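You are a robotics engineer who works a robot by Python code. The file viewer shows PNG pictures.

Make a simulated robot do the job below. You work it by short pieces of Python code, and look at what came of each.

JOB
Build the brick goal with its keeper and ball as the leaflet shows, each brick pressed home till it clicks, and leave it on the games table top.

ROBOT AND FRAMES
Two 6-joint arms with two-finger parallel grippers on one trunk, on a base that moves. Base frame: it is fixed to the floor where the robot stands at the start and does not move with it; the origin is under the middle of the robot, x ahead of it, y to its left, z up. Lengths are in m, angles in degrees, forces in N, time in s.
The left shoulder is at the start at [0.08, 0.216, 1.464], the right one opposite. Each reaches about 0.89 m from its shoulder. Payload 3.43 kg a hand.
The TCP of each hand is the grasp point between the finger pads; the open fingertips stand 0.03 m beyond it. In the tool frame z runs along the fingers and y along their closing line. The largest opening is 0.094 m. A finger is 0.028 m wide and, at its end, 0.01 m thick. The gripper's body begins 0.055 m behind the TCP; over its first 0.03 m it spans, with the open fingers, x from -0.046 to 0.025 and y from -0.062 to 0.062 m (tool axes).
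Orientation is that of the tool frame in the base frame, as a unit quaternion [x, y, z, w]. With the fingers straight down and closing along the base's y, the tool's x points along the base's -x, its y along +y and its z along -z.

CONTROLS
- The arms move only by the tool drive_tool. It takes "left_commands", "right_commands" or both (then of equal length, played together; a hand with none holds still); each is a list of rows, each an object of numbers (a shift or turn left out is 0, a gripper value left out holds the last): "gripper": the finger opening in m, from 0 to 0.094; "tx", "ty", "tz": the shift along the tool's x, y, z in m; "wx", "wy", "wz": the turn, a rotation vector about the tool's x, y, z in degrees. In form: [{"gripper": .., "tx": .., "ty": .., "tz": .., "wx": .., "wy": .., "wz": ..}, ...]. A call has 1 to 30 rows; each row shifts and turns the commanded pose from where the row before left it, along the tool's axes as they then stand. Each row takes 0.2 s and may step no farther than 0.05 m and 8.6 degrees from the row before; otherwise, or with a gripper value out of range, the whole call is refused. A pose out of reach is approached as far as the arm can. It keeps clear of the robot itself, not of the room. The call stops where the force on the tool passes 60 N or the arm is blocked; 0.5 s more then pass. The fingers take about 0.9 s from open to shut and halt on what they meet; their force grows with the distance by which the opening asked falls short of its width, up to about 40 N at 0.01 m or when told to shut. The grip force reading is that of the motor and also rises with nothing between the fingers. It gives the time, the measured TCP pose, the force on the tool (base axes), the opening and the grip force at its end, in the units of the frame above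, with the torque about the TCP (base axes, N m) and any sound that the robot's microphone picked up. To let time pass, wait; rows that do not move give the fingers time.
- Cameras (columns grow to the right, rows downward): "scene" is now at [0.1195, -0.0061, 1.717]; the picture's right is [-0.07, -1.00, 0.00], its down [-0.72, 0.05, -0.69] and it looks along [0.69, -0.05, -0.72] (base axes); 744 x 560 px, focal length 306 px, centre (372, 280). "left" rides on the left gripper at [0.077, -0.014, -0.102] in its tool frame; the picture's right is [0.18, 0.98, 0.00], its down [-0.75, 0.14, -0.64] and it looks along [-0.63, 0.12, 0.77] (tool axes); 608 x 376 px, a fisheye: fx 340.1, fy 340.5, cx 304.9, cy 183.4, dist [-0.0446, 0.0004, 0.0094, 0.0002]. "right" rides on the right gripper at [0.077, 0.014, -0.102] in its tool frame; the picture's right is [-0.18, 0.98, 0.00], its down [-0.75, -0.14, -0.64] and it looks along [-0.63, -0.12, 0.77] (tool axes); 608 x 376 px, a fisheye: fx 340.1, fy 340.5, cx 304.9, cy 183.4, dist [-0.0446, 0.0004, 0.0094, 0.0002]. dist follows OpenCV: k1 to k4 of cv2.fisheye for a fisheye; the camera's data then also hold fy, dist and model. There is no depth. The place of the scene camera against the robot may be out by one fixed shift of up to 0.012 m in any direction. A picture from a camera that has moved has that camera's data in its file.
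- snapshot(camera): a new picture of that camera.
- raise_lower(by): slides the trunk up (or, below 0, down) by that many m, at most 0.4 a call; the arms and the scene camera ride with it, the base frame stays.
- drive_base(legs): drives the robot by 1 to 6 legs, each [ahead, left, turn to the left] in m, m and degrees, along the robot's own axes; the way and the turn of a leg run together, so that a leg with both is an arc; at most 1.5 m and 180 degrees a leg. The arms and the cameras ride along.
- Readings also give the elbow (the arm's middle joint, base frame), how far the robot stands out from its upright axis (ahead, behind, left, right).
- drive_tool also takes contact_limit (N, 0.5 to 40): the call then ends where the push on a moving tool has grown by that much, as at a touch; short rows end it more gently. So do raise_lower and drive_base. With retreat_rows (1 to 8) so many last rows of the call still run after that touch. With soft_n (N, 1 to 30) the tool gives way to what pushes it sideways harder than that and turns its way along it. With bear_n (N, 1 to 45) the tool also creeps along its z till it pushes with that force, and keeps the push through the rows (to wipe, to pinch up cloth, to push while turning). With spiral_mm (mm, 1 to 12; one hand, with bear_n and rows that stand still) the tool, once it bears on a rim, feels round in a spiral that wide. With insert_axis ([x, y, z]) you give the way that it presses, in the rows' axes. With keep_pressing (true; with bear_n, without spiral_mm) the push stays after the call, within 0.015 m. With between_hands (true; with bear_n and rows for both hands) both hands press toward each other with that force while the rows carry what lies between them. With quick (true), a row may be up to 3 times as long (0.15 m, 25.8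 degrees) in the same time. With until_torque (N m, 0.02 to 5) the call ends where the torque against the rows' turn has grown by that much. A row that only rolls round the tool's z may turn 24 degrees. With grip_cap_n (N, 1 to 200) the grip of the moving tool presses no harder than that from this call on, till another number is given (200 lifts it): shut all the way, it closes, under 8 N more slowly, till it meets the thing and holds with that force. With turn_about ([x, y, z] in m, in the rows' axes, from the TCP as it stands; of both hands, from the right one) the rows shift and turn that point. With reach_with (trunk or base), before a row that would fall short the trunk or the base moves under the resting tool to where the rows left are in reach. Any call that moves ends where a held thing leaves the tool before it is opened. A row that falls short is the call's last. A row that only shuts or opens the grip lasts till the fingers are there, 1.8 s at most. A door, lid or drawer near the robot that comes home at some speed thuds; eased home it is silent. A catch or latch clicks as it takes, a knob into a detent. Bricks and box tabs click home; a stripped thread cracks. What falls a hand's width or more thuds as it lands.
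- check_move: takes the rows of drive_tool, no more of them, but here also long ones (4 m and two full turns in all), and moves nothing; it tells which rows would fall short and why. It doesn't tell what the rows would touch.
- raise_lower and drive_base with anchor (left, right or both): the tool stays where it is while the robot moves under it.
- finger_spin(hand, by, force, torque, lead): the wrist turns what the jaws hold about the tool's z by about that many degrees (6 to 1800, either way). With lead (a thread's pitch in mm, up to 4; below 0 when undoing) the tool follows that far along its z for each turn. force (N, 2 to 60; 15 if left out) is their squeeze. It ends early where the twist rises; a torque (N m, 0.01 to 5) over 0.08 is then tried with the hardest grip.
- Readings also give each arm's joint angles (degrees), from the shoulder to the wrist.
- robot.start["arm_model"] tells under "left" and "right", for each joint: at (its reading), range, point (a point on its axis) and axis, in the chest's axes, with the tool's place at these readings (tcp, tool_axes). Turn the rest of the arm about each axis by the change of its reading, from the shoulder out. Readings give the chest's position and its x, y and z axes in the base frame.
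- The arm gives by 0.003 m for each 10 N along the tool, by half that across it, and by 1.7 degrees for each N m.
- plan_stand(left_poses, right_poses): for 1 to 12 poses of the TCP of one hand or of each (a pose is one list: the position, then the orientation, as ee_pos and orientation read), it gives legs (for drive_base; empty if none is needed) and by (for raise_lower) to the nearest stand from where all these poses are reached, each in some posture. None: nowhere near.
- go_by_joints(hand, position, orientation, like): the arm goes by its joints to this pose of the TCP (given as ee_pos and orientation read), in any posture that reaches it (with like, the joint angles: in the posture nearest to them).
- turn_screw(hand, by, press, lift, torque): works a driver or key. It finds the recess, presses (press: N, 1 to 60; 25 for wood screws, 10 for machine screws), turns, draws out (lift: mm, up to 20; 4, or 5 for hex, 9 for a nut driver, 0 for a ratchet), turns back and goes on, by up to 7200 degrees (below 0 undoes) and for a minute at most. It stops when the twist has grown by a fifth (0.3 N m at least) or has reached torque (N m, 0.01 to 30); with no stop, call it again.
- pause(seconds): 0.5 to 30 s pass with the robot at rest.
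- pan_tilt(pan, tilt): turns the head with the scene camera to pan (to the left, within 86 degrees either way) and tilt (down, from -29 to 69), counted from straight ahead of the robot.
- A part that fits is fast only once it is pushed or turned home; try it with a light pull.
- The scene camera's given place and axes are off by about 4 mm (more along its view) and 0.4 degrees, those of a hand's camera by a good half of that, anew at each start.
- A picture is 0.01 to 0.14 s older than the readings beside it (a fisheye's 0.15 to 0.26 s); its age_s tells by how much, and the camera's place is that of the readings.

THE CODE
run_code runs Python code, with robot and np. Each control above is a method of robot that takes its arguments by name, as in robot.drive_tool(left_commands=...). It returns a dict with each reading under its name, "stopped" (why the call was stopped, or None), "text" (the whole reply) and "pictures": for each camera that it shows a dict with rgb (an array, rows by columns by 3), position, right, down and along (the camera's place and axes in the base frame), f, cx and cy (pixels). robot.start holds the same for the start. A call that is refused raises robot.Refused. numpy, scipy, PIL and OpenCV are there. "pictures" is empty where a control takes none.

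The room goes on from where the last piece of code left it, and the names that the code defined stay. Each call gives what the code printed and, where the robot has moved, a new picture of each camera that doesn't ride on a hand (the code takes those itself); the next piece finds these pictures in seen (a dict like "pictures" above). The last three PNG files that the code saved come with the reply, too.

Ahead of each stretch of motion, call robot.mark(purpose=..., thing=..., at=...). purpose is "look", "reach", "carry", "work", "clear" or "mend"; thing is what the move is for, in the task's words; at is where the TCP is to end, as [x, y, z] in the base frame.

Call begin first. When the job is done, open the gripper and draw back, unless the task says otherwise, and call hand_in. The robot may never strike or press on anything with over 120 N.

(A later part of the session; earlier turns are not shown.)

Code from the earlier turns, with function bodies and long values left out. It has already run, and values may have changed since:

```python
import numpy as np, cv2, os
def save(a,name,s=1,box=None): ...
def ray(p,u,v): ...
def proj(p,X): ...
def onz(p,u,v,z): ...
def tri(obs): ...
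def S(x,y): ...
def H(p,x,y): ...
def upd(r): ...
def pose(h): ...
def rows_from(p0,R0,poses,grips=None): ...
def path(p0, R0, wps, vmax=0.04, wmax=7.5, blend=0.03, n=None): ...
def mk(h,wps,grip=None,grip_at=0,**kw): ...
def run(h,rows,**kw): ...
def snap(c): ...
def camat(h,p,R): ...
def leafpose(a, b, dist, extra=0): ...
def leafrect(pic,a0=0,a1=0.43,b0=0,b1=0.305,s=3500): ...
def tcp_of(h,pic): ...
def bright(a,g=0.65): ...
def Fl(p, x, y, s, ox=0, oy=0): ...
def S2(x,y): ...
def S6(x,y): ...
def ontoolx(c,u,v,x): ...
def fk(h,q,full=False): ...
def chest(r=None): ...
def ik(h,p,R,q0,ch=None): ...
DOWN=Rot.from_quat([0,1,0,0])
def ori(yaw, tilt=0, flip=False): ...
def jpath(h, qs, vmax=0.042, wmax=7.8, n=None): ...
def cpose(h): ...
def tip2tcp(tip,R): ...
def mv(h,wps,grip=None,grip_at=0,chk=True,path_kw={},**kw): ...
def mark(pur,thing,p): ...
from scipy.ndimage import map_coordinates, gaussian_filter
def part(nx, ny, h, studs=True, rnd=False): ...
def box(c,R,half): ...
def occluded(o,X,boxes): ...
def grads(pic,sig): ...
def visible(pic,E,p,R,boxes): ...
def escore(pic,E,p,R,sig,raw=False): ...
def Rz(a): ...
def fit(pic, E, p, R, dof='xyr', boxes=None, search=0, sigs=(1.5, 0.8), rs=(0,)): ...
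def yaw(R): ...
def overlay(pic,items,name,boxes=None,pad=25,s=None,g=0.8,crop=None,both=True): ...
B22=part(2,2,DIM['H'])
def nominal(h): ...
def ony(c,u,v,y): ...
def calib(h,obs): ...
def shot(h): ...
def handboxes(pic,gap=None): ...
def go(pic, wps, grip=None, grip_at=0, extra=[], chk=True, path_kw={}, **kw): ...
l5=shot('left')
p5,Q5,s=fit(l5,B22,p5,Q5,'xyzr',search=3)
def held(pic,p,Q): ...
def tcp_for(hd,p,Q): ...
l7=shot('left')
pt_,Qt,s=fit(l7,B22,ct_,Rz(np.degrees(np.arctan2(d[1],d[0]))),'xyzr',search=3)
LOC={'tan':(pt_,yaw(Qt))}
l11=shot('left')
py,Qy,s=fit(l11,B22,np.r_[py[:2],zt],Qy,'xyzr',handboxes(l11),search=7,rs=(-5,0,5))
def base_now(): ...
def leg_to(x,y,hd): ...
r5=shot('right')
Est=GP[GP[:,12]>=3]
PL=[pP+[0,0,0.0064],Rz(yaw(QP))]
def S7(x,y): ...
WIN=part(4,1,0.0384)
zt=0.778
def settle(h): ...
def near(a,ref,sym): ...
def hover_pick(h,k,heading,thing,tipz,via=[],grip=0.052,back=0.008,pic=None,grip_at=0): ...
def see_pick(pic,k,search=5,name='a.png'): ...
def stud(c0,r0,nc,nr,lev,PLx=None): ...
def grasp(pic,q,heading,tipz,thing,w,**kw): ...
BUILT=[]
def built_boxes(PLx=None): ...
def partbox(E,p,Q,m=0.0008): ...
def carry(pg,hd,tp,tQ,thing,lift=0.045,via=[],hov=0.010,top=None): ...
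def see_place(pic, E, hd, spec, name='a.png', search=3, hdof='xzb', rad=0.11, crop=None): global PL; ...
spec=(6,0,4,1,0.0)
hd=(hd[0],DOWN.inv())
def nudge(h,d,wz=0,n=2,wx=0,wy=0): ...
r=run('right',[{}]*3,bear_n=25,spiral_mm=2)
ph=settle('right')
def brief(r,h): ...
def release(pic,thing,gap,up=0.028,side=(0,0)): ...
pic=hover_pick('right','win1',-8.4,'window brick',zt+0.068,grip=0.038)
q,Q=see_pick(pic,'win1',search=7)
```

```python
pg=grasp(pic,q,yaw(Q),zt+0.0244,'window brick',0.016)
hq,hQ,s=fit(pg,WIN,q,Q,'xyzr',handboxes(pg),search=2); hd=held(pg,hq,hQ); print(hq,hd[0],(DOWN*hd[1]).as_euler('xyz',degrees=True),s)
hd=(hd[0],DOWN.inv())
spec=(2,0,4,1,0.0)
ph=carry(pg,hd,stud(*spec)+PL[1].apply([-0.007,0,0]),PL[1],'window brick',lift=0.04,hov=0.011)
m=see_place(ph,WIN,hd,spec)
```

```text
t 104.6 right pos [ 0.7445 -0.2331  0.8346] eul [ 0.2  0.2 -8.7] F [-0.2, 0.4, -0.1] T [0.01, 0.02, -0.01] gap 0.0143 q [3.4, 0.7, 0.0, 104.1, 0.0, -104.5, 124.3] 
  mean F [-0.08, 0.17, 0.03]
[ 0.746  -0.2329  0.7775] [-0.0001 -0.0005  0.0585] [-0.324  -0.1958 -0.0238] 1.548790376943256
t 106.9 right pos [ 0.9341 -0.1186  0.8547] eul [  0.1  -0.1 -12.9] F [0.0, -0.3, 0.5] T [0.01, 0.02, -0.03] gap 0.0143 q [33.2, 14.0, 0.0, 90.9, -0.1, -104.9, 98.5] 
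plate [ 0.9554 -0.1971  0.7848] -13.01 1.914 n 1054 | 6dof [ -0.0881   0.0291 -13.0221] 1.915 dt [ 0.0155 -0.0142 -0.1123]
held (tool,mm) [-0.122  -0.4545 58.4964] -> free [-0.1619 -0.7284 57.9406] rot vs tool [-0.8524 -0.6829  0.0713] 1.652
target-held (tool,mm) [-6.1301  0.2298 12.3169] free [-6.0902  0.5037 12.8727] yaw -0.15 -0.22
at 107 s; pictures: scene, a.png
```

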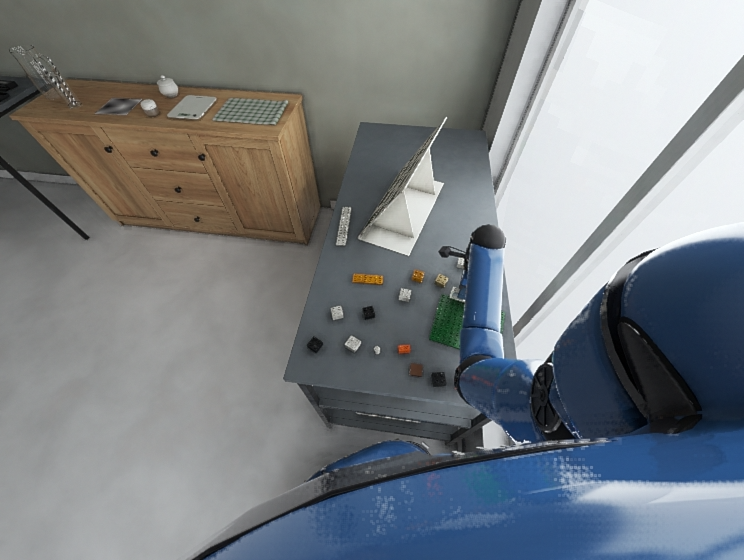

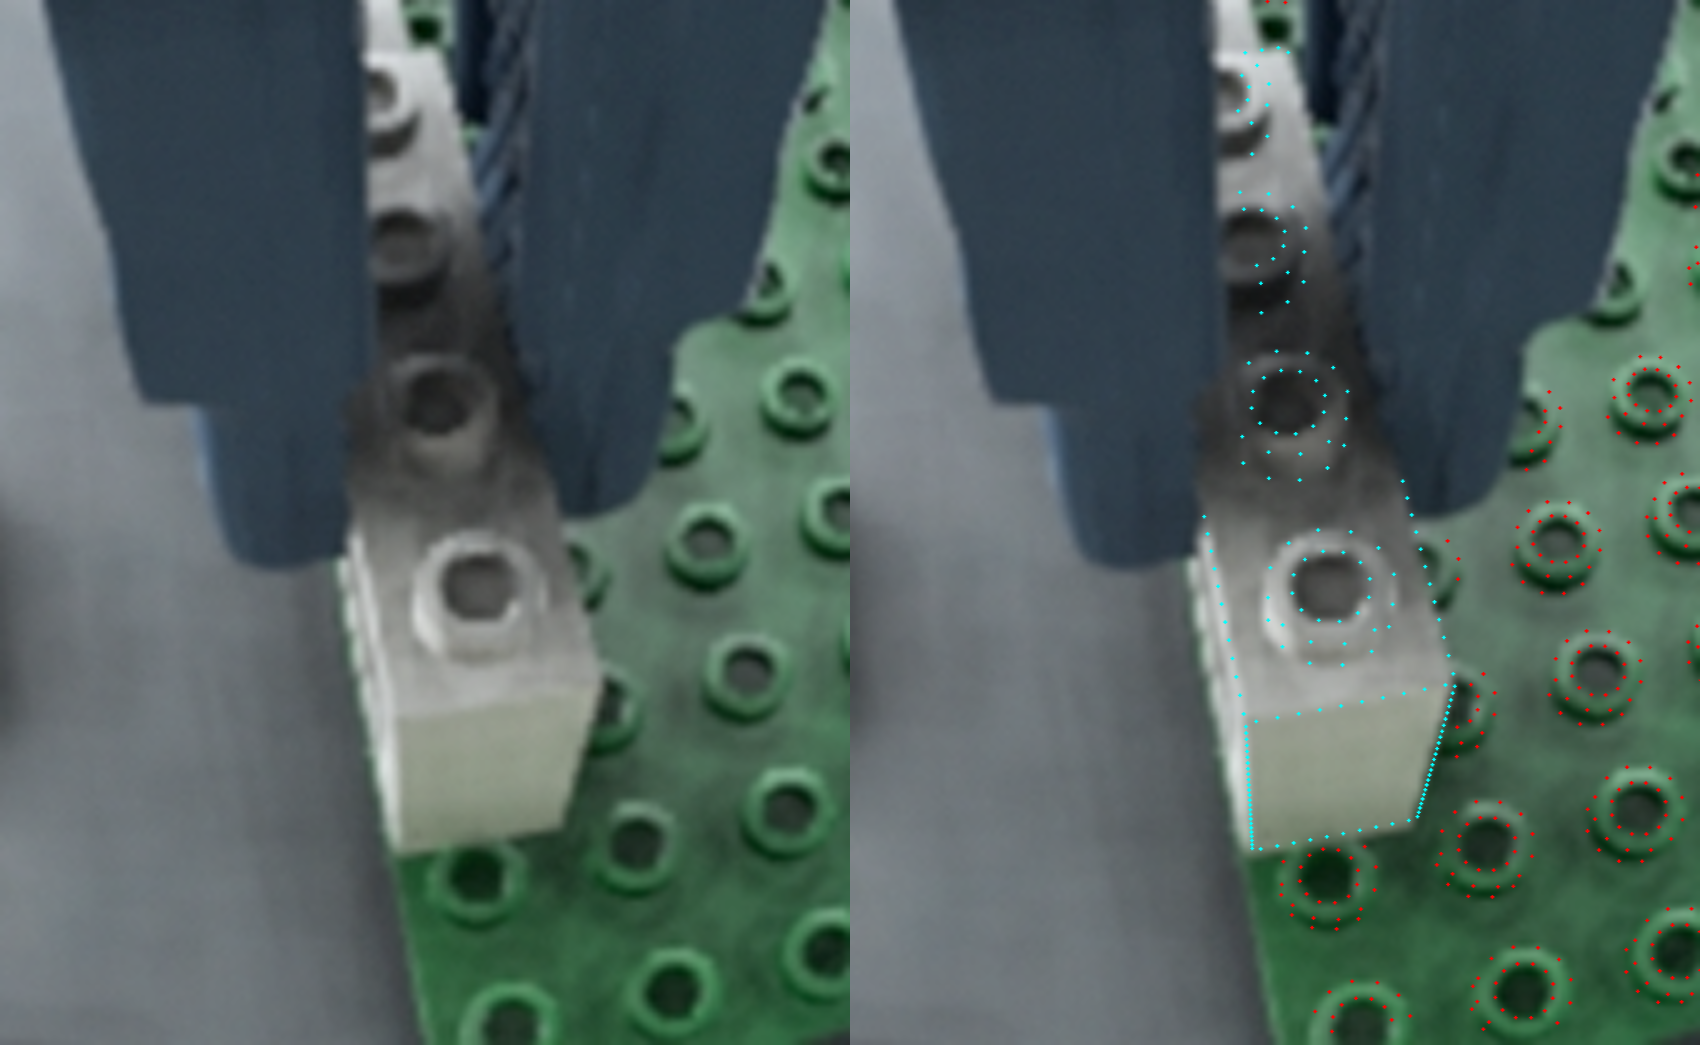

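```python
def resid(pic,m,free=0.5):
    Rt=pic['R'].inv(); hp=m['hp']*free+m['hp0']*(1-free); return Rt.apply(m['t']-hp)
def press(pic,thing,n=25,sp=2,depth=0.005):
    h=pic['hand']; mark('work',thing,pic['tcp']-[0,0,depth])
    r=run(h,[{}]*3,bear_n=n,spiral_mm=sp); return r,settle(h)
mark('carry','window brick',ph['tcp']+ph['R'].apply([-0.0053,0.0003,0.006]))
ph=nudge('right',[-0.0053,0.0003,0.0058],n=3)
m=see_place(ph,WIN,hd,spec); d=resid(ph,m)-[-0.0005,0,0.0013]; print(d*1e3)
if np.hypot(d[0],d[1])<0.0011:
    r,ph=press(ph,'window brick'); m=see_place(ph,WIN,hd,spec,name='b.png')
```

```text
t 107.8 right pos [ 0.937  -0.1188  0.8485] eul [  0.    0.  -12.9] F [-0.4, 0.2, 0.1] T [0.02, 0.0, -0.01] gap 0.0143 q [33.7, 13.8, 0.0, 90.0, 0.0, -103.8, 98.1] 
plate [ 0.9553 -0.1962  0.7827] -12.99 1.949 n 1066 | 6dof [ -0.3098   0.0039 -12.9915] 1.952 dt [ 0.0556 -0.1248 -0.5869]
held (tool,mm) [-0.122  -0.4545 58.4964] -> free [-0.1091 -0.7222 58.513 ] rot vs tool [-0.7926 -0.3646  0.1338] 1.681
target-held (tool,mm) [-2.7671  0.0882  7.2458] free [-2.78    0.356   7.2293] yaw -0.07 -0.21
[-2.2736  0.2221  5.9375]
at 108 s; pictures: scene, a.png
```

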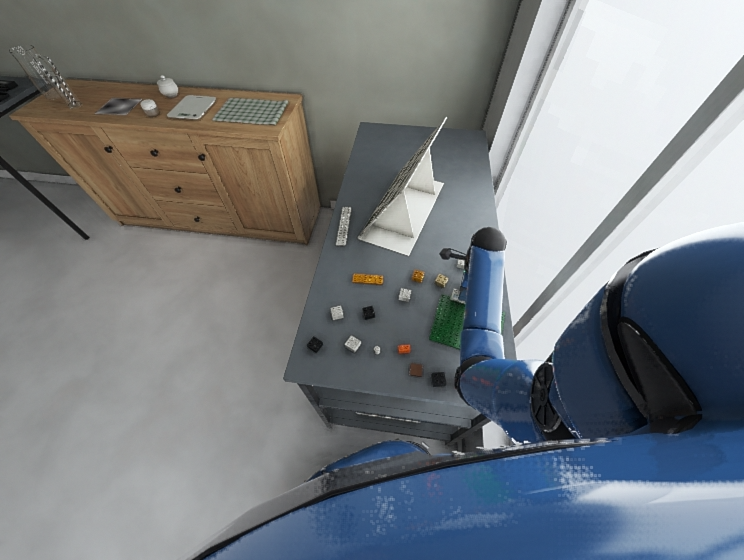

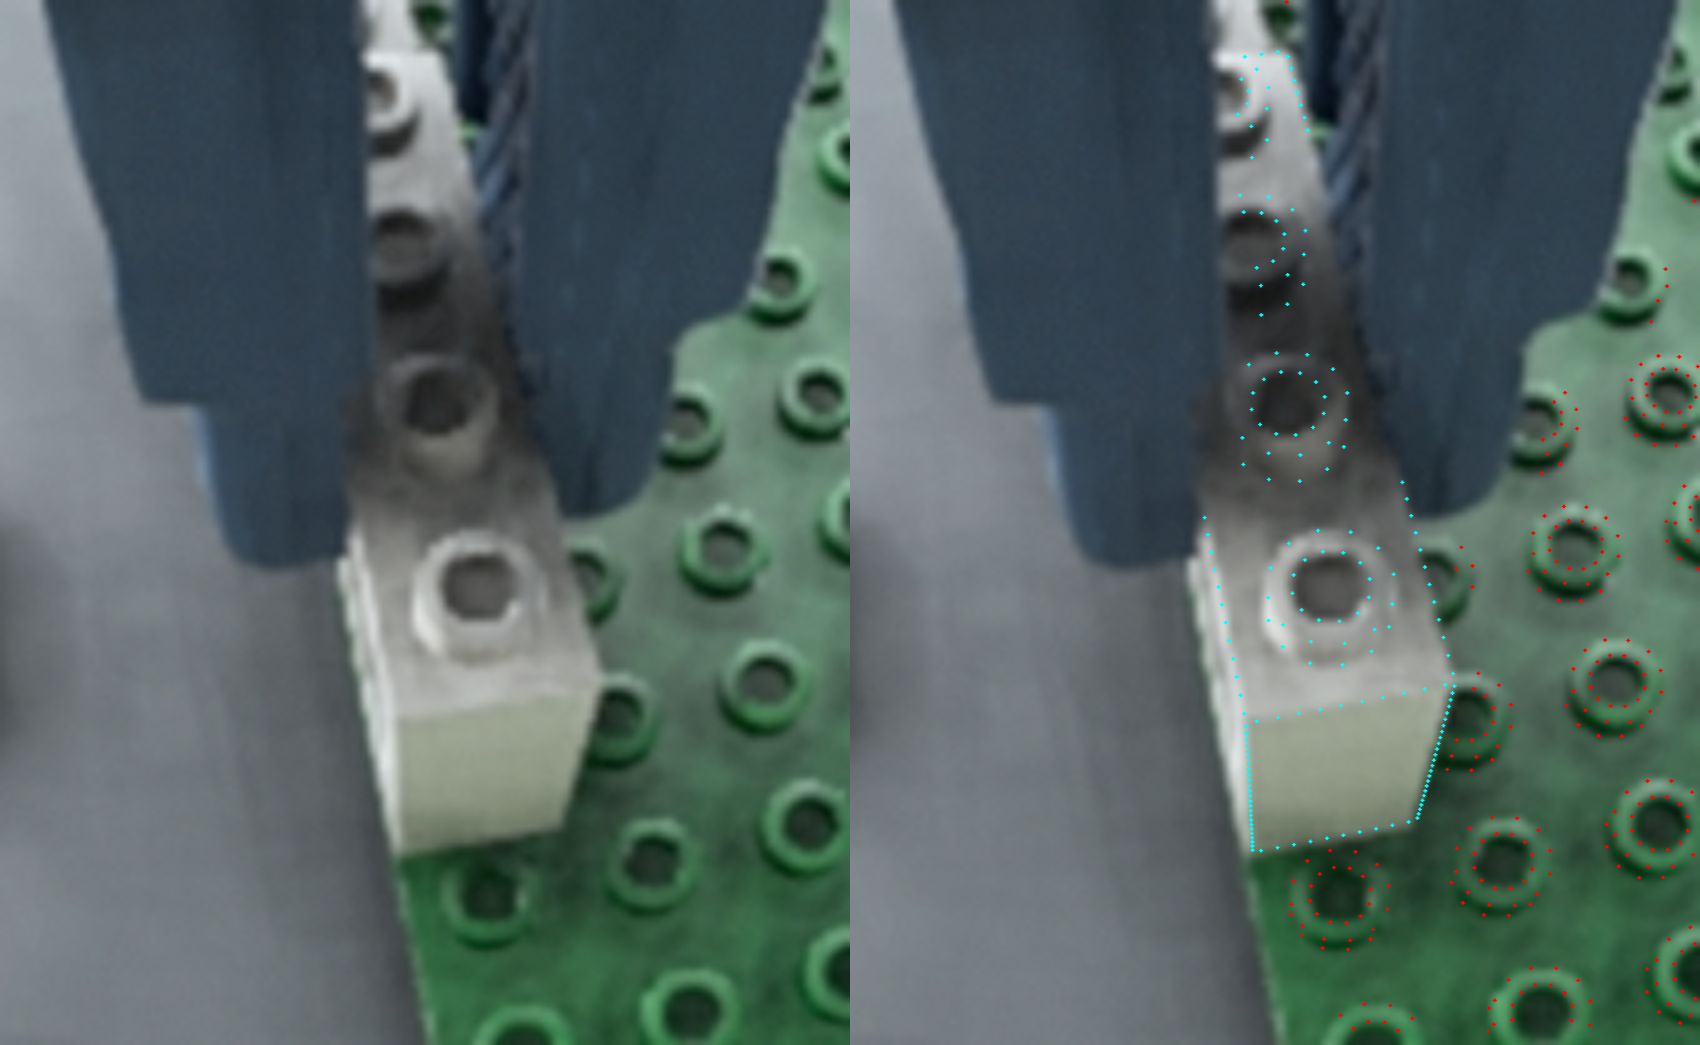

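```python
ph=nudge('right',[-0.0021,0.0002,0.0005],n=1)
m=see_place(ph,WIN,hd,spec); d=resid(ph,m)-[-0.0005,0,0.0013]; print(d*1e3)
if np.hypot(d[0],d[1])<0.0012:
    r,ph=press(ph,'window brick'); m=see_place(ph,WIN,hd,spec)
```

```text
t 108.4 right pos [ 0.9386 -0.1189  0.8484] eul [  0.    0.  -12.9] F [0.6, 0.0, 0.6] T [-0.02, 0.0, -0.01] gap 0.0143 q [34.0, 13.7, 0.0, 90.1, 0.0, -103.8, 97.8] 
plate [ 0.9547 -0.1971  0.7836] -13.03 1.947 n 1074 | 6dof [ -0.1473   0.1004 -13.0589] 1.948 dt [ 0.0254 -0.0136 -0.1788]
held (tool,mm) [-0.122  -0.4545 58.4964] -> free [-0.1264 -0.7155 58.3157] rot vs tool [-0.8105 -0.4773  0.1293] 1.661
target-held (tool,mm) [-0.7526 -0.0842  6.1879] free [-0.7482  0.1768  6.3686] yaw -0.1 -0.23
[-0.2504  0.0463  4.9782]
t 117.5 right pos [ 0.9393 -0.1173  0.8424] eul [ -0.    0.3 -13.7] F [-0.3, -1.6, 4.5] T [-0.07, 0.01, 0.0] gap 0.0143 q [34.3, 13.8, 0.0, 88.9, 0.3, -102.7, 98.2] STOP: stopped in row 3 (right hand): it sank and bears again, or is held from two sides; the commanded pose is now t
  + the right tool went since the first touch [0.0009, 0.0017, -0.003]
  + heard click
  mean F [0.06, -0.17, 7.84]
plate [ 0.9533 -0.1955  0.7856] -13.62 1.987 n 1073 | 6dof [ -0.5067   0.0828 -13.627 ] 1.993 dt [ 0.0663 -0.1847 -0.8709]
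held (tool,mm) [-0.122  -0.4545 58.4964] -> free [-0.2168 -0.7154 58.593 ] rot vs tool [-0.7244 -0.4044  0.2209] 1.729
target-held (tool,mm) [ 0.7062  0.2478 -0.627 ] free [ 0.801   0.5087 -0.7235] yaw 0.01 -0.21
at 118 s; pictures: scene, a.png
```

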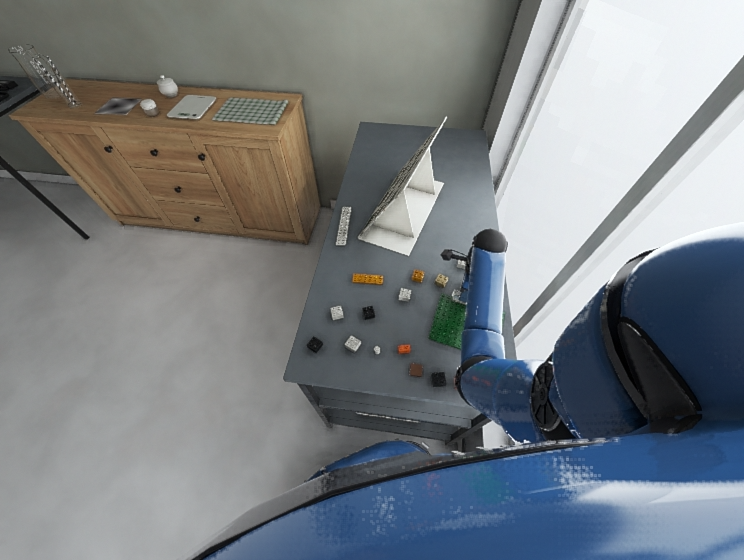

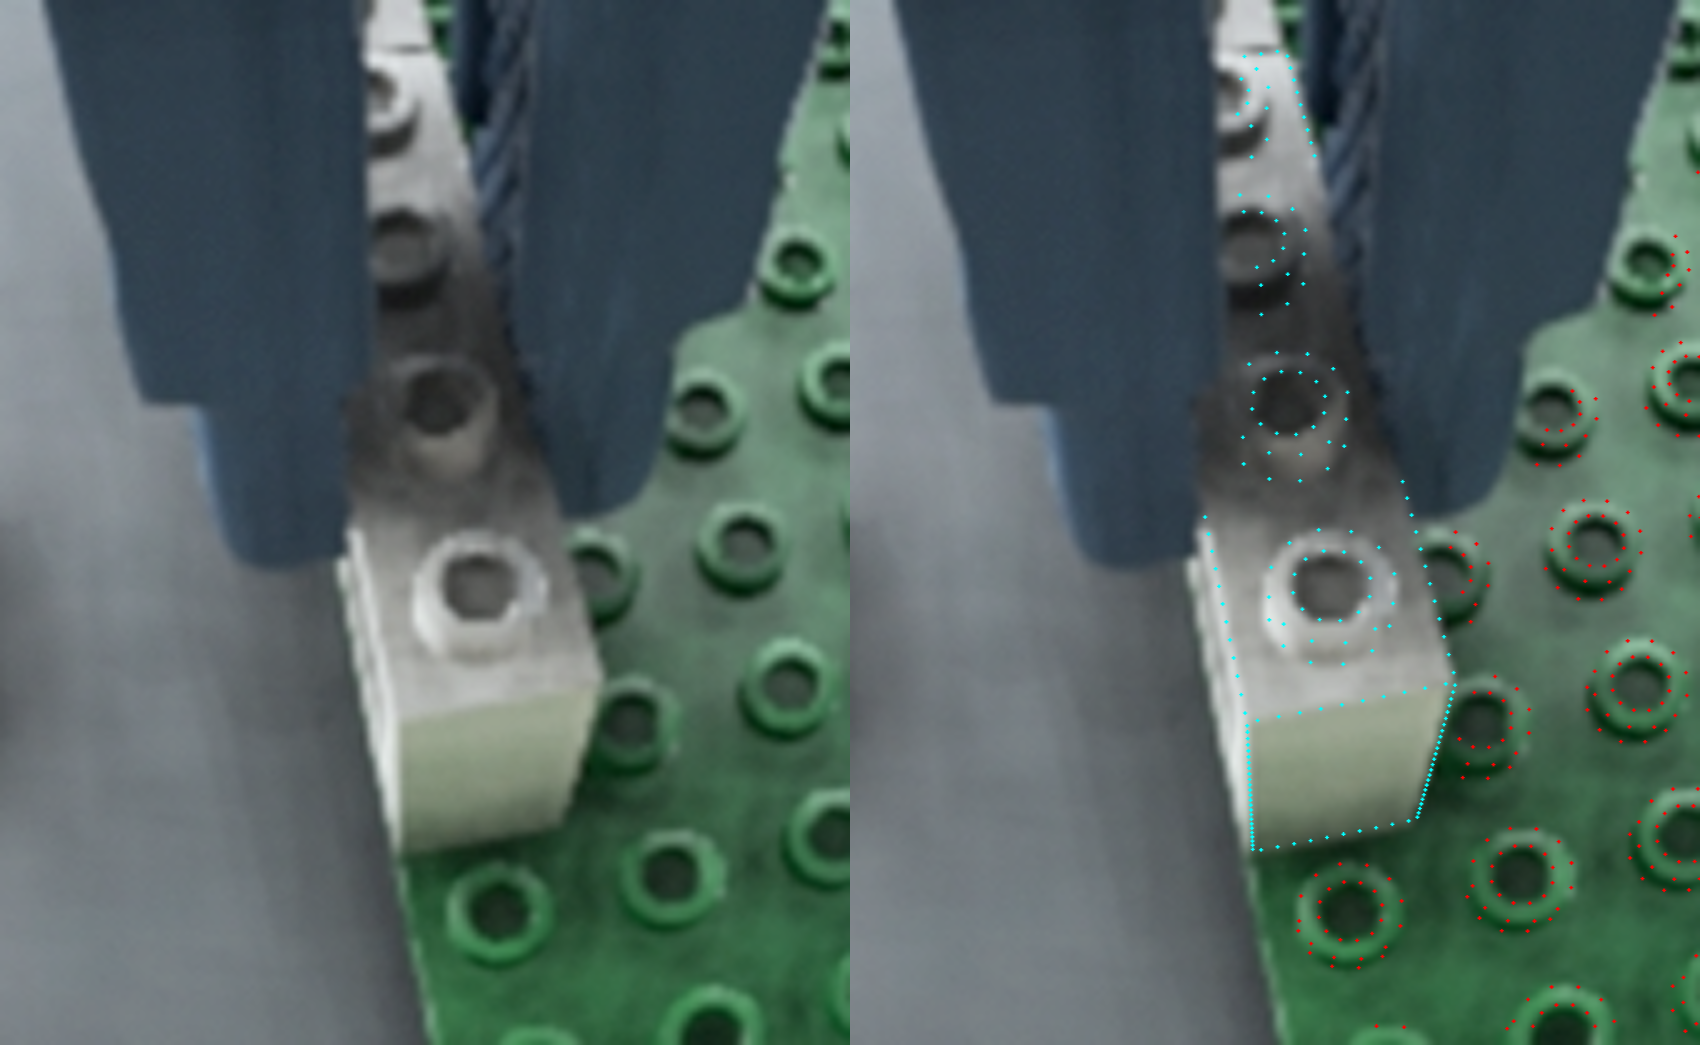

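```python
BUILT.append((2,0,4,1,0.0,0.0384))
release(ph,'window brick',0.04)
pic=hover_pick('right','bk2',20.5,'black 2x2 brick',zt+0.052,grip=0.054,grip_at=2,via=[(np.array([0.86,-0.14,0.875]),ori(0))])
q,Q=see_pick(pic,'bk2',search=6)
```

```text
t 119.4 right pos [ 0.9418 -0.1183  0.8686] eul [  0.1   0.4 -13.7] F [-0.5, -0.6, -0.3] T [0.0, -0.02, -0.01] gap 0.0402 q [34.5, 14.6, 0.0, 92.6, 0.3, -107.2, 98.1] 
t 121.8 right pos [ 0.6481 -0.1956  0.8578] eul [-0.  -0.2 20.4] F [0.3, -0.5, 0.3] T [0.01, 0.02, 0.02] gap 0.0543 q [-6.0, 14.2, 0.0, 91.1, -0.2, -105.3, 104.5] 
bk2 at [ 0.6645 -0.1925  0.778 ] 22.64 1.53 | free z [ 0.6662 -0.1923  0.775 ] 1.55
at 122 s; pictures: scene, a.png
```

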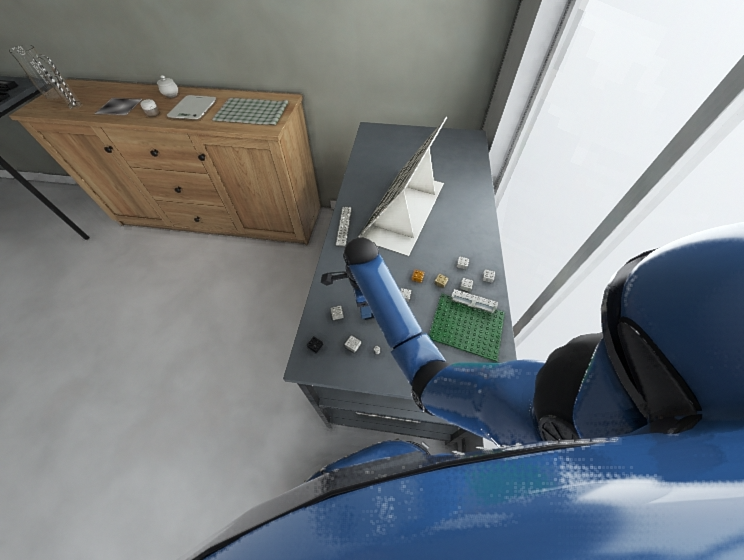

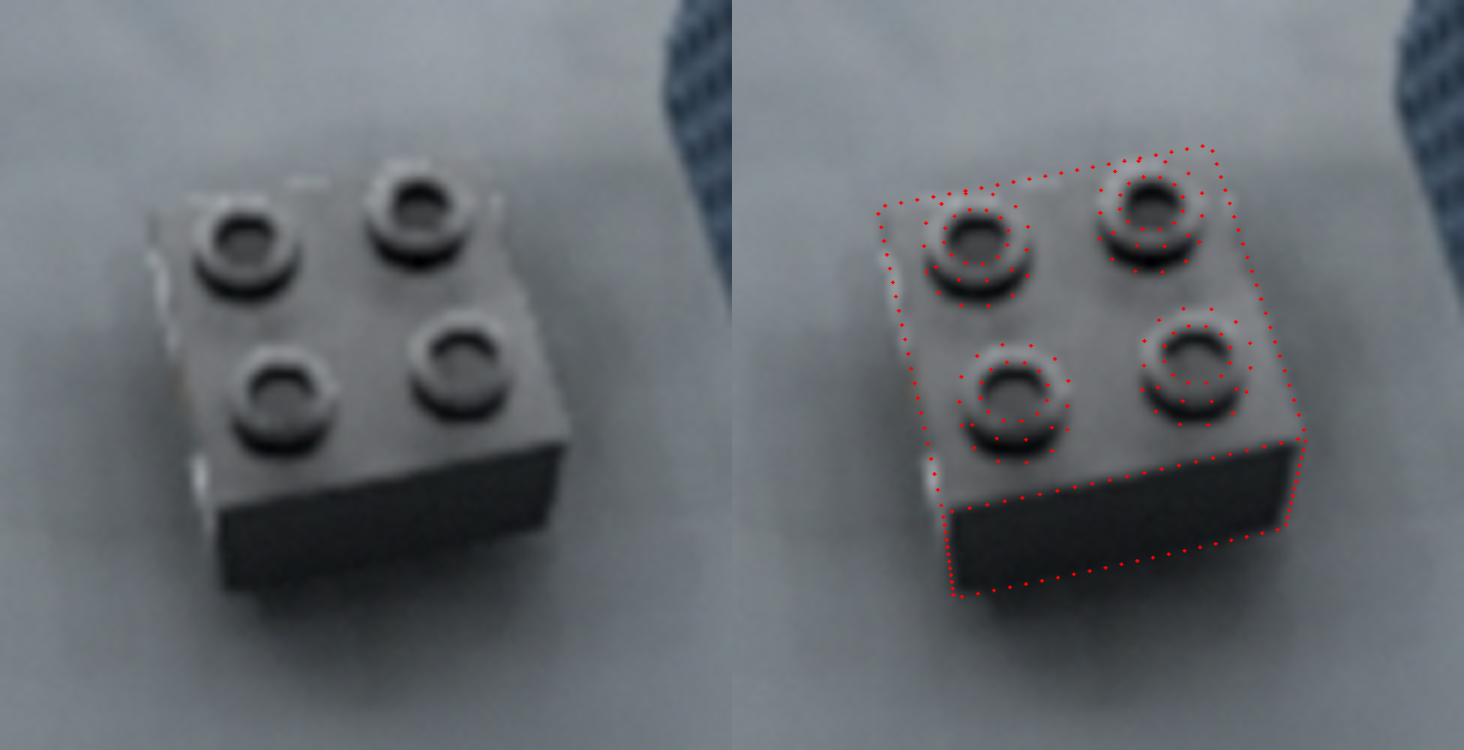

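```python
GAM=[1.0]
def grads(pic,sig):
    key=('g',sig,GAM[0])
    if key not in pic:
        a=(pic['rgb'].astype(float)/255.)**GAM[0]*255
        pic[key]=np.stack([gaussian_filter(a,(sig,sig,0),order=o) for o in((0,1,0),(1,0,0))])
    return pic[key]
for g in (0.5,1.0,1.5,2.2):
    GAM[0]=g
    print(g,[round(float(fit(pc_,E_,q_,Q_,'xyzr',handboxes(pc_))[0][2]),4) for pc_,E_,q_,Q_ in [(pic,B22,q,Q),(l5,B22,p5,Q5),(l11,B22,py,Qy),(l7,B22,pt_,Qt),(r5,B22,LOC['bk1'][0],Rz(11.6))]], fit(r5,Est,[0.9545,-0.1989,0.7828],Rz(-13.2),'xyzr',handboxes(r5))[0])
GAM[0]=1.0
def inhand(pg,E,q,Q,name=None):
    hq,hQ,s=fit(pg,E,q,Q,'xyzr',handboxes(pg),search=3); hd=held(pg,hq,hQ)
    print('in hand',hd[0]*1e3,(DOWN*hd[1]).as_euler('xyz',degrees=True),round(s,2),'bottom z',round(hq[2],4))
    if name: overlay(pg,[(E,hq,hQ)],name,handboxes(pg))
    return (hd[0],DOWN.inv()*Rz(90*np.round(yaw(DOWN*hd[1])/90)))
pg=grasp(pic,q,yaw(Q),zt+0.007,'black 2x2 brick',0.032)
hd=inhand(pg,B22,q,Q)
spec=(10,2,2,2,0.0)
ph=carry(pg,hd,stud(*spec),PL[1]*Rz(90),'black 2x2 brick',lift=0.045,hov=0.010,via=[(np.array([0.90,-0.215,0.865]),ori(60))])
m=see_place(ph,B22,hd,spec)
```

```text
0.5 [0.775, 0.777, 0.7741, 0.7774, 0.771] [ 0.9554 -0.1979  0.7823]
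1.0 [0.7752, 0.7769, 0.7755, 0.7774, 0.771] [ 0.9549 -0.1985  0.7824]
1.5 [0.7764, 0.7768, 0.776, 0.7772, 0.7775] [ 0.9549 -0.1987  0.7826]
2.2 [0.7755, 0.7767, 0.7764, 0.7768, 0.7776] [ 0.9554 -0.1981  0.7823]
t 124.3 right pos [ 0.6656 -0.1939  0.8182] eul [-0.2  0.3 22.7] F [-0.5, 0.8, 0.7] T [-0.05, 0.0, 0.0] gap 0.0306 q [-3.9, 12.3, 0.0, 86.6, 0.2, -99.0, 100.1] 
  mean F [0.06, -0.07, 0.08]
in hand [-1.1613 -0.4343 42.6125] [ 0.199  -0.0985 -1.205 ] 1.14 bottom z 0.7752
t 127.4 right pos [ 1.0367 -0.1856  0.8398] eul [ 0.3 -0.1 76.2] F [-0.8, -1.4, -0.4] T [0.02, 0.0, 0.03] gap 0.0306 q [49.2, 6.5, 0.0, 98.0, 0.3, -104.3, -6.5] 
plate [ 0.9526 -0.194   0.7852] -13.56 1.659 n 924 | 6dof [ -0.5022   0.4575 -13.4796] 1.666 dt [-0.013   0.0683 -0.6473]
held (tool,mm) [-1.1613 -0.4343 42.6125] -> free [-0.5726 -0.0516 40.6409] rot vs tool [ 0.4256 -0.9177 -0.4262] 1.25
target-held (tool,mm) [-3.2506 -0.9422 12.7609] free [-3.8392 -1.3249 14.7326] yaw 0.25 0.68
at 127 s; pictures: scene, a.png
```

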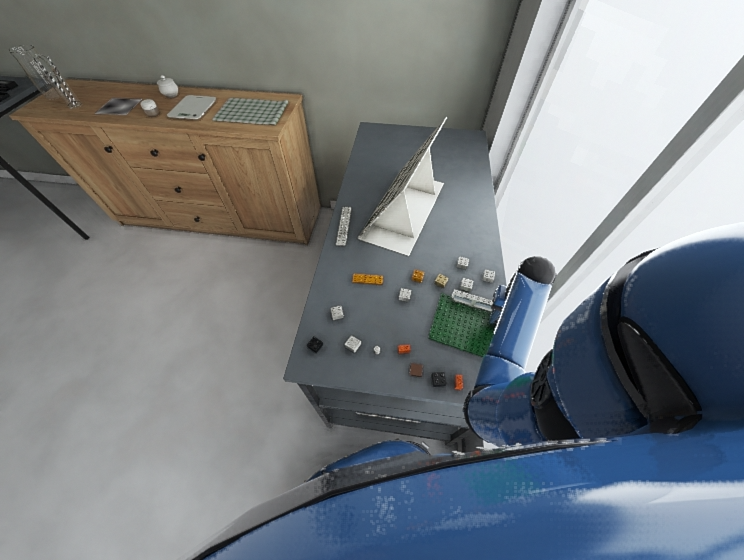

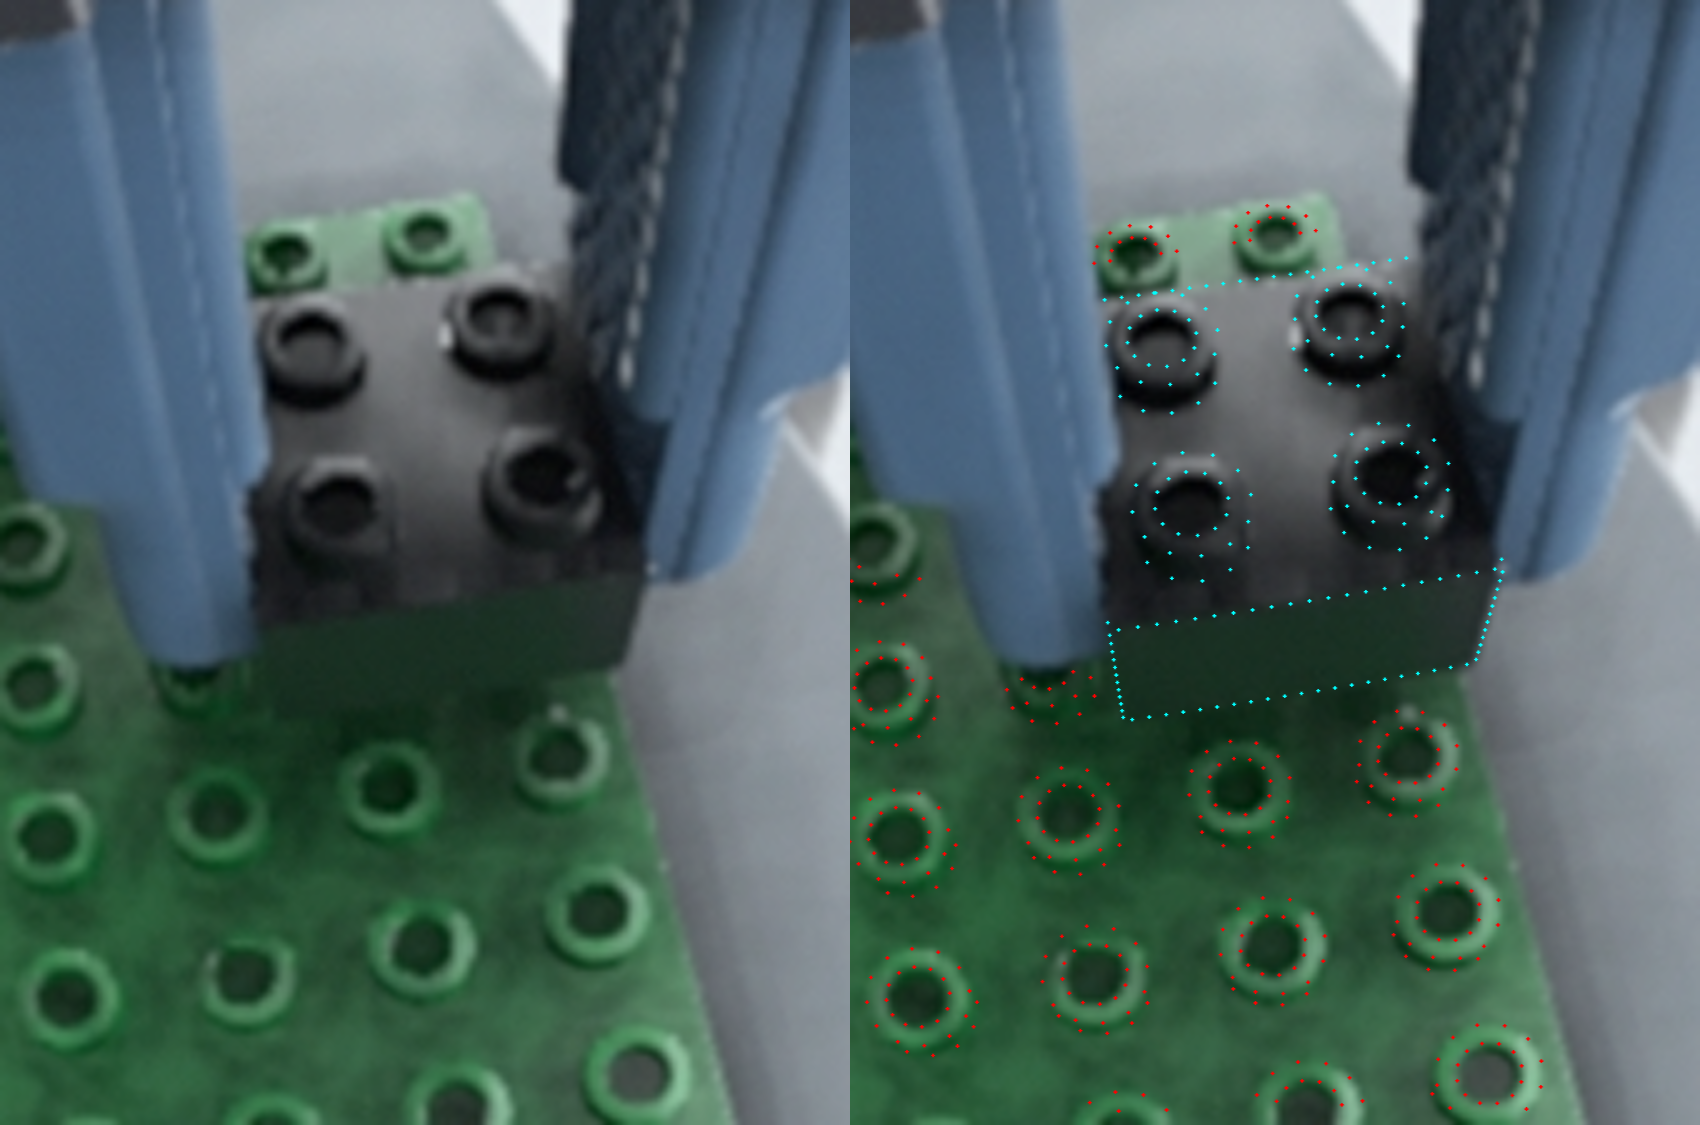

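```python
GAM[0]=1.3
def rehold(pic,m,hd,w=0.7):
    v=pic['R'].inv().apply(m['hp']-pic['tcp']); return (hd[0]*(1-w)+v*w,hd[1])
hd=rehold(ph,m,hd,0.9); hd[0][1]=-0.0002
ph=nudge('right',[-0.0037,-0.0011,0.0085],wz=-0.3,n=3)
m=see_place(ph,B22,hd,spec); d=resid(ph,m); print(d*1e3)
```

```text
t 128.6 right pos [ 1.0388 -0.184   0.8298] eul [ 0.3 -0.1 76.2] F [0.7, -0.3, -0.1] T [-0.02, 0.02, 0.01] gap 0.0304 q [49.5, 7.0, 0.0, 95.7, 0.3, -102.6, -6.8] 
plate [ 0.9534 -0.1937  0.7837] -13.58 1.477 n 928 | 6dof [ -0.1994  -0.1434 -13.6109] 1.479 dt [ 0.0076 -0.0857  0.2192]
held (tool,mm) [-0.6315 -0.2    40.8381] -> free [-0.0289  0.1832 39.9811] rot vs tool [ 0.6921 -0.5481 -0.5884] 1.028
target-held (tool,mm) [-0.1959  1.2234  4.9493] free [-0.7985  0.8401  5.8063] yaw 0.2 0.79
[-0.4972  1.0318  5.3778]
at 129 s; pictures: scene, a.png
```

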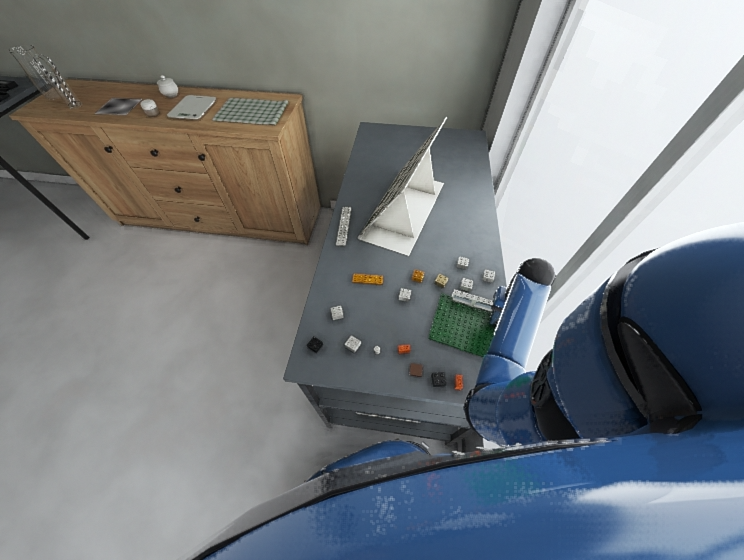

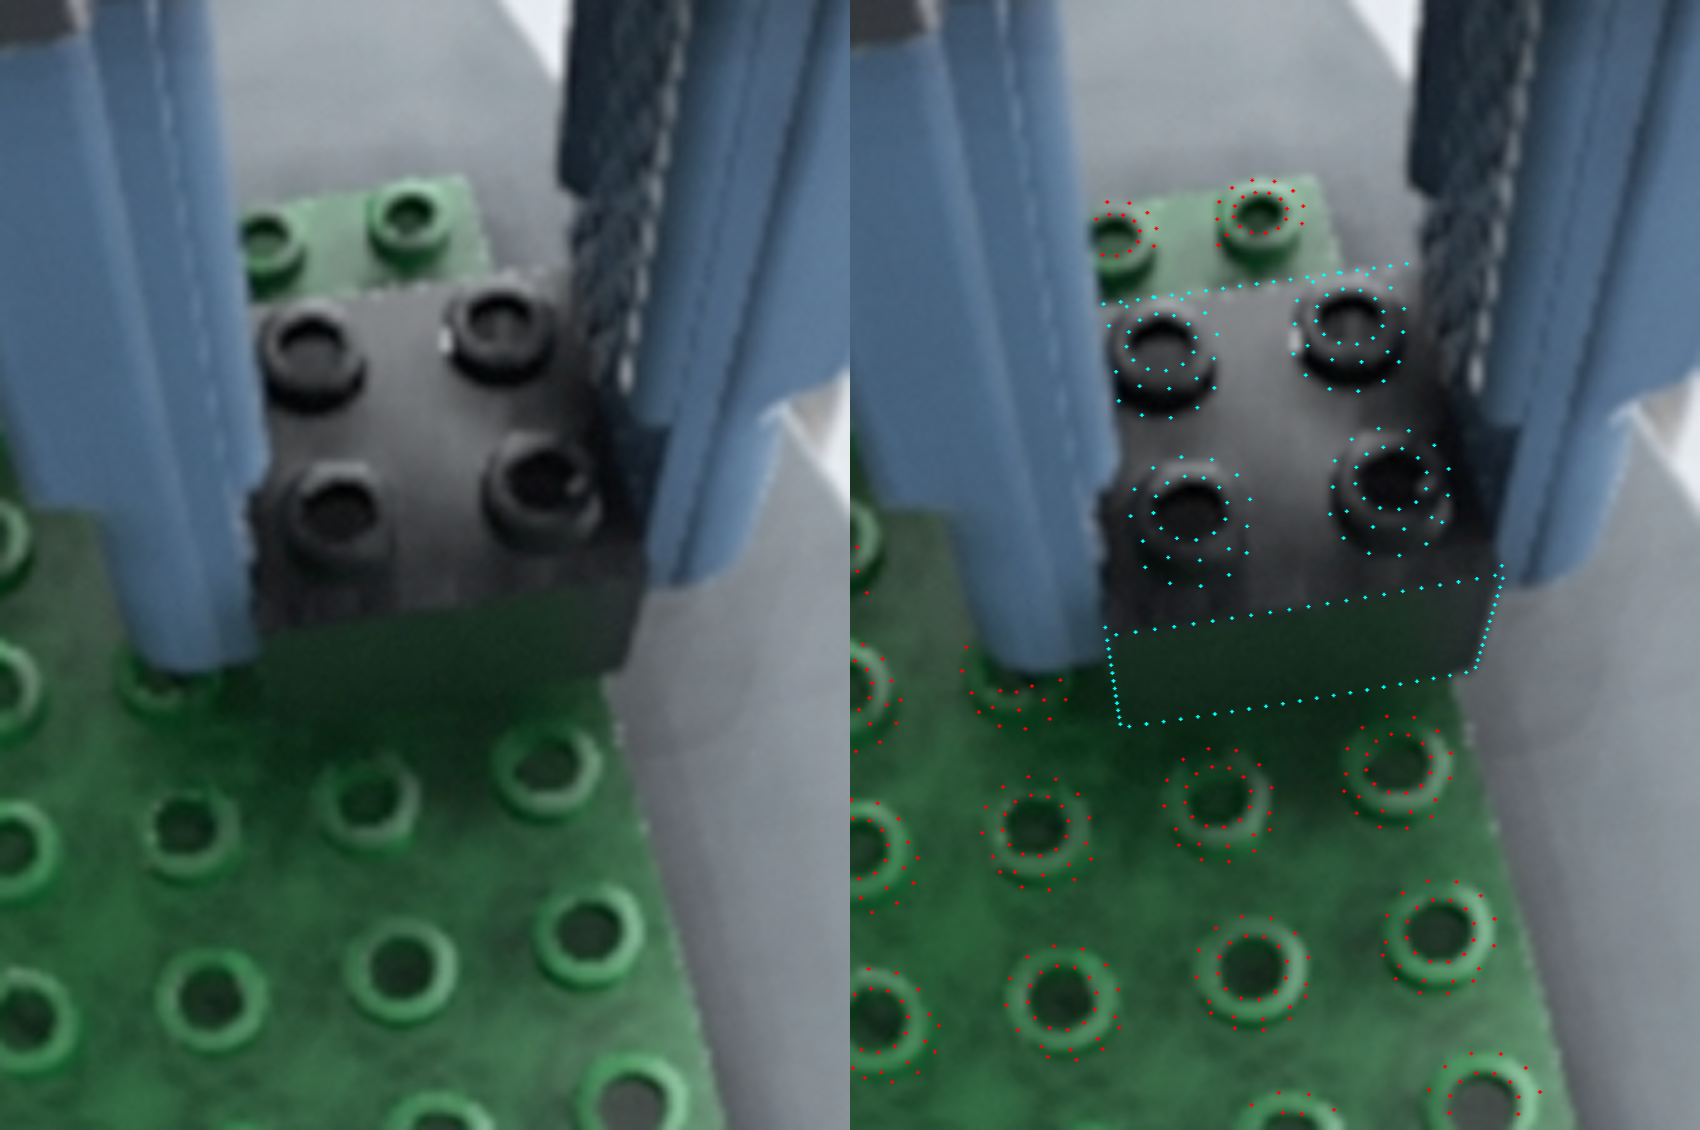

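```python
def push(pic,thing,d,n=25,rows=7):
    h=pic['hand']; mark('work',thing,pic['tcp']+pic['R'].apply(d))
    r=run(h,[dict(tx=float(d[0]),ty=float(d[1]))]+[{}]*rows,bear_n=n); return r,settle(h)
r,ph=push(ph,'black 2x2 brick',d)
m=see_place(ph,B22,hd,spec)
```

```text
t 130.3 right pos [ 1.0392 -0.1826  0.8279] eul [ 0.2 -0.3 76.2] F [2.0, -2.4, 25.3] T [-0.23, 0.07, 0.01] gap 0.0304 q [49.4, 7.3, 0.0, 94.6, 0.2, -101.8, -6.7] 
  mean F [0.98, -2.83, 22.36]
plate [ 0.9525 -0.1932  0.7843] -13.55 1.366 n 931 | 6dof [ -0.2546  -0.1325 -13.5685] 1.368 dt [ 0.0173 -0.1044  0.2361]
held (tool,mm) [-0.6315 -0.2    40.8381] -> free [-0.2477 -0.0716 40.1329] rot vs tool [-0.2468 -0.6078 -0.5695] 0.914
target-held (tool,mm) [0.1232 1.2038 2.7773] free [-0.2606  1.0754  3.4825] yaw 0.26 0.83
at 130 s; pictures: scene, a.png
```

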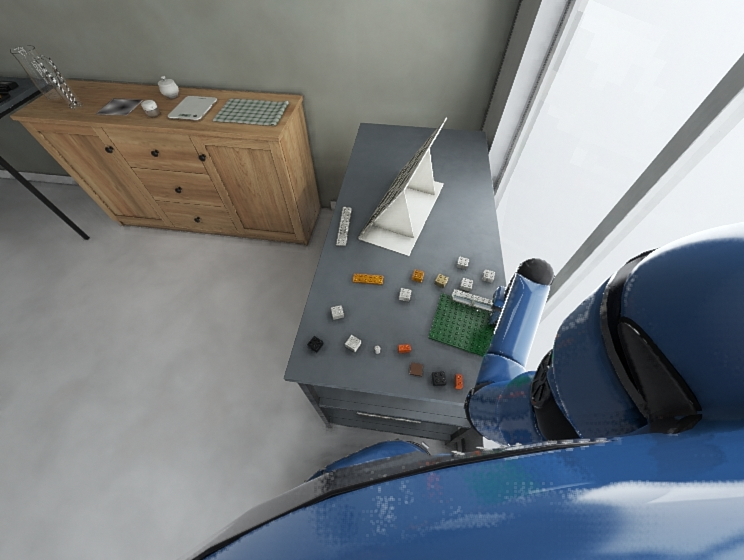

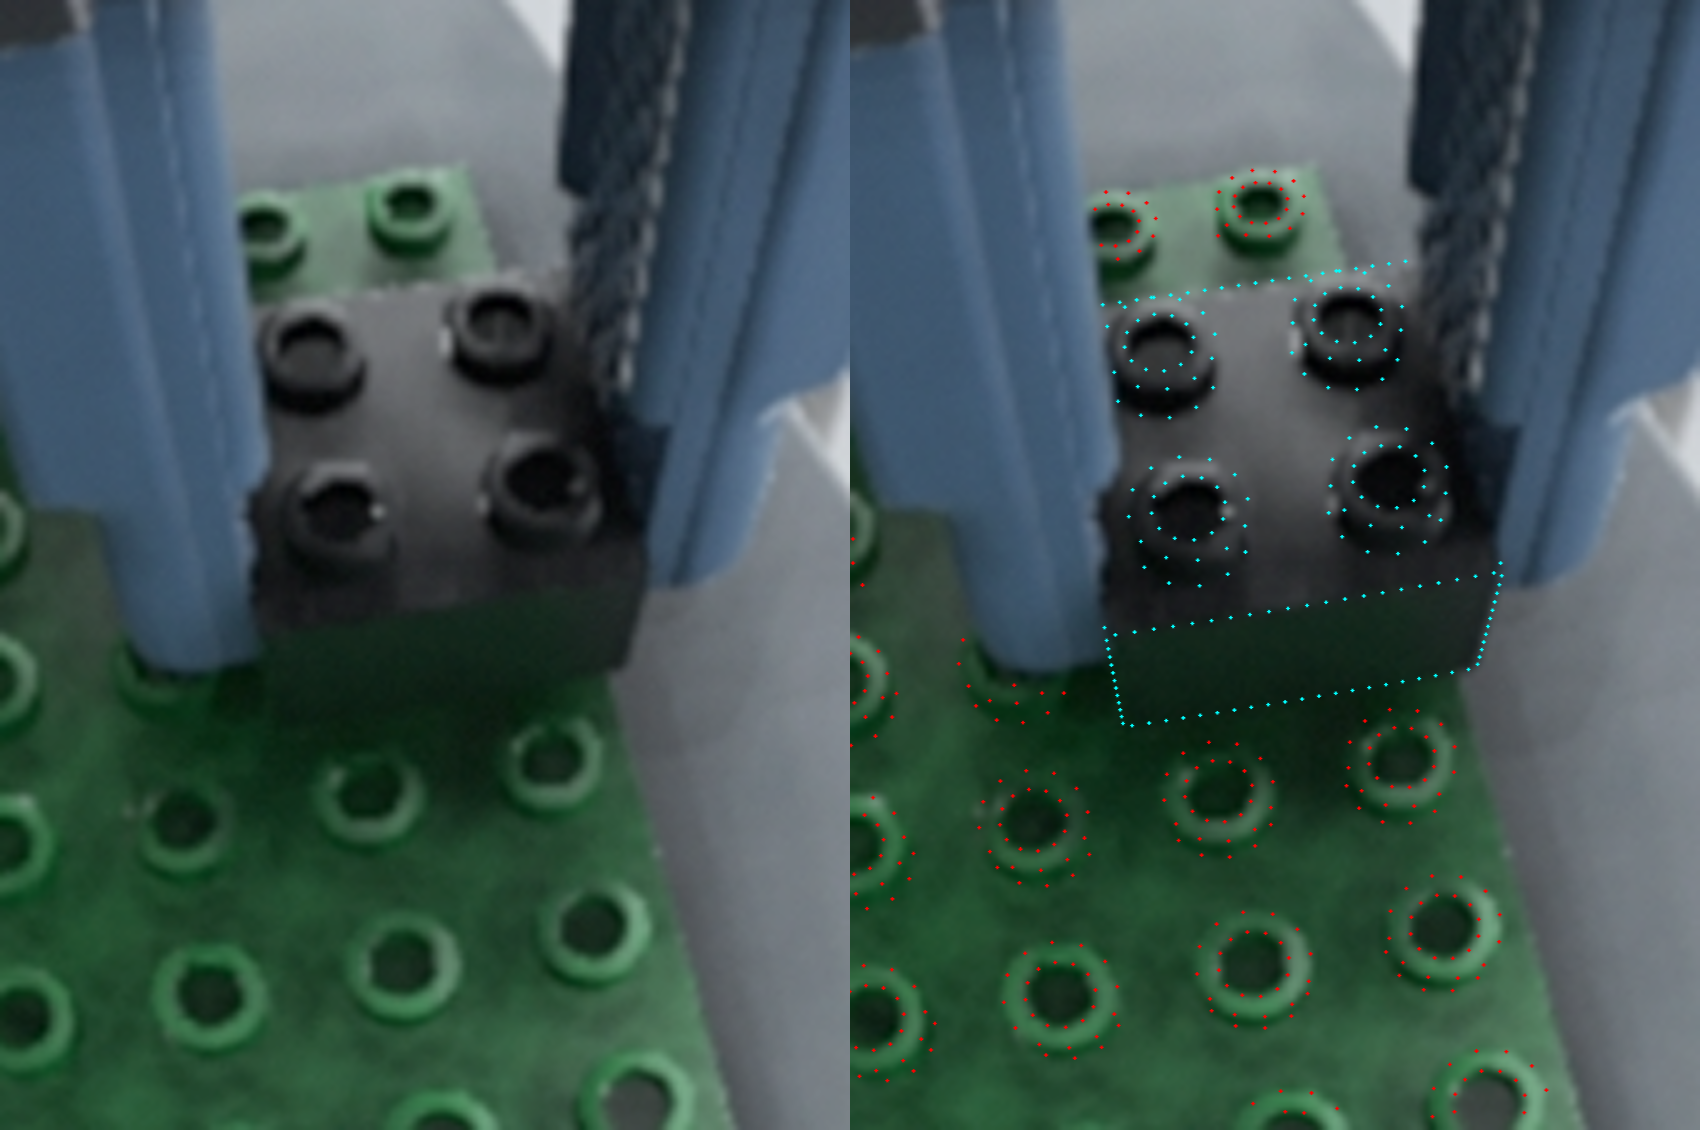

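```python
r,ph=press(ph,'black 2x2 brick',sp=2,depth=0.004)
m=see_place(ph,B22,hd,spec)
```

```text
t 146.8 right pos [ 1.0375 -0.1856  0.8279] eul [-0.  -0.6 75.6] F [3.3, -0.1, 9.1] T [-0.06, -0.01, 0.05] gap 0.0304 q [49.1, 6.5, 0.0, 95.9, 0.0, -101.9, -5.7] 
  + the right tool went since the first touch [-0.0013, -0.0024, 0.0001]
  mean F [0.09, -0.04, 8.3]
plate [ 0.9465 -0.1904  0.7854] -14.62 1.427 n 970 | 6dof [  0.0219  -0.008  -14.6207] 1.425 dt [-0.0027 -0.      0.0096]
held (tool,mm) [-0.6315 -0.2    40.8381] -> free [-0.0091 -0.0462 40.0272] rot vs tool [ 0.0758 -0.2593 -0.6521] 1.008
target-held (tool,mm) [-2.613   7.6941  2.8862] free [-3.2354  7.5403  3.6971] yaw -0.08 0.58
at 147 s; pictures: scene, a.png
```

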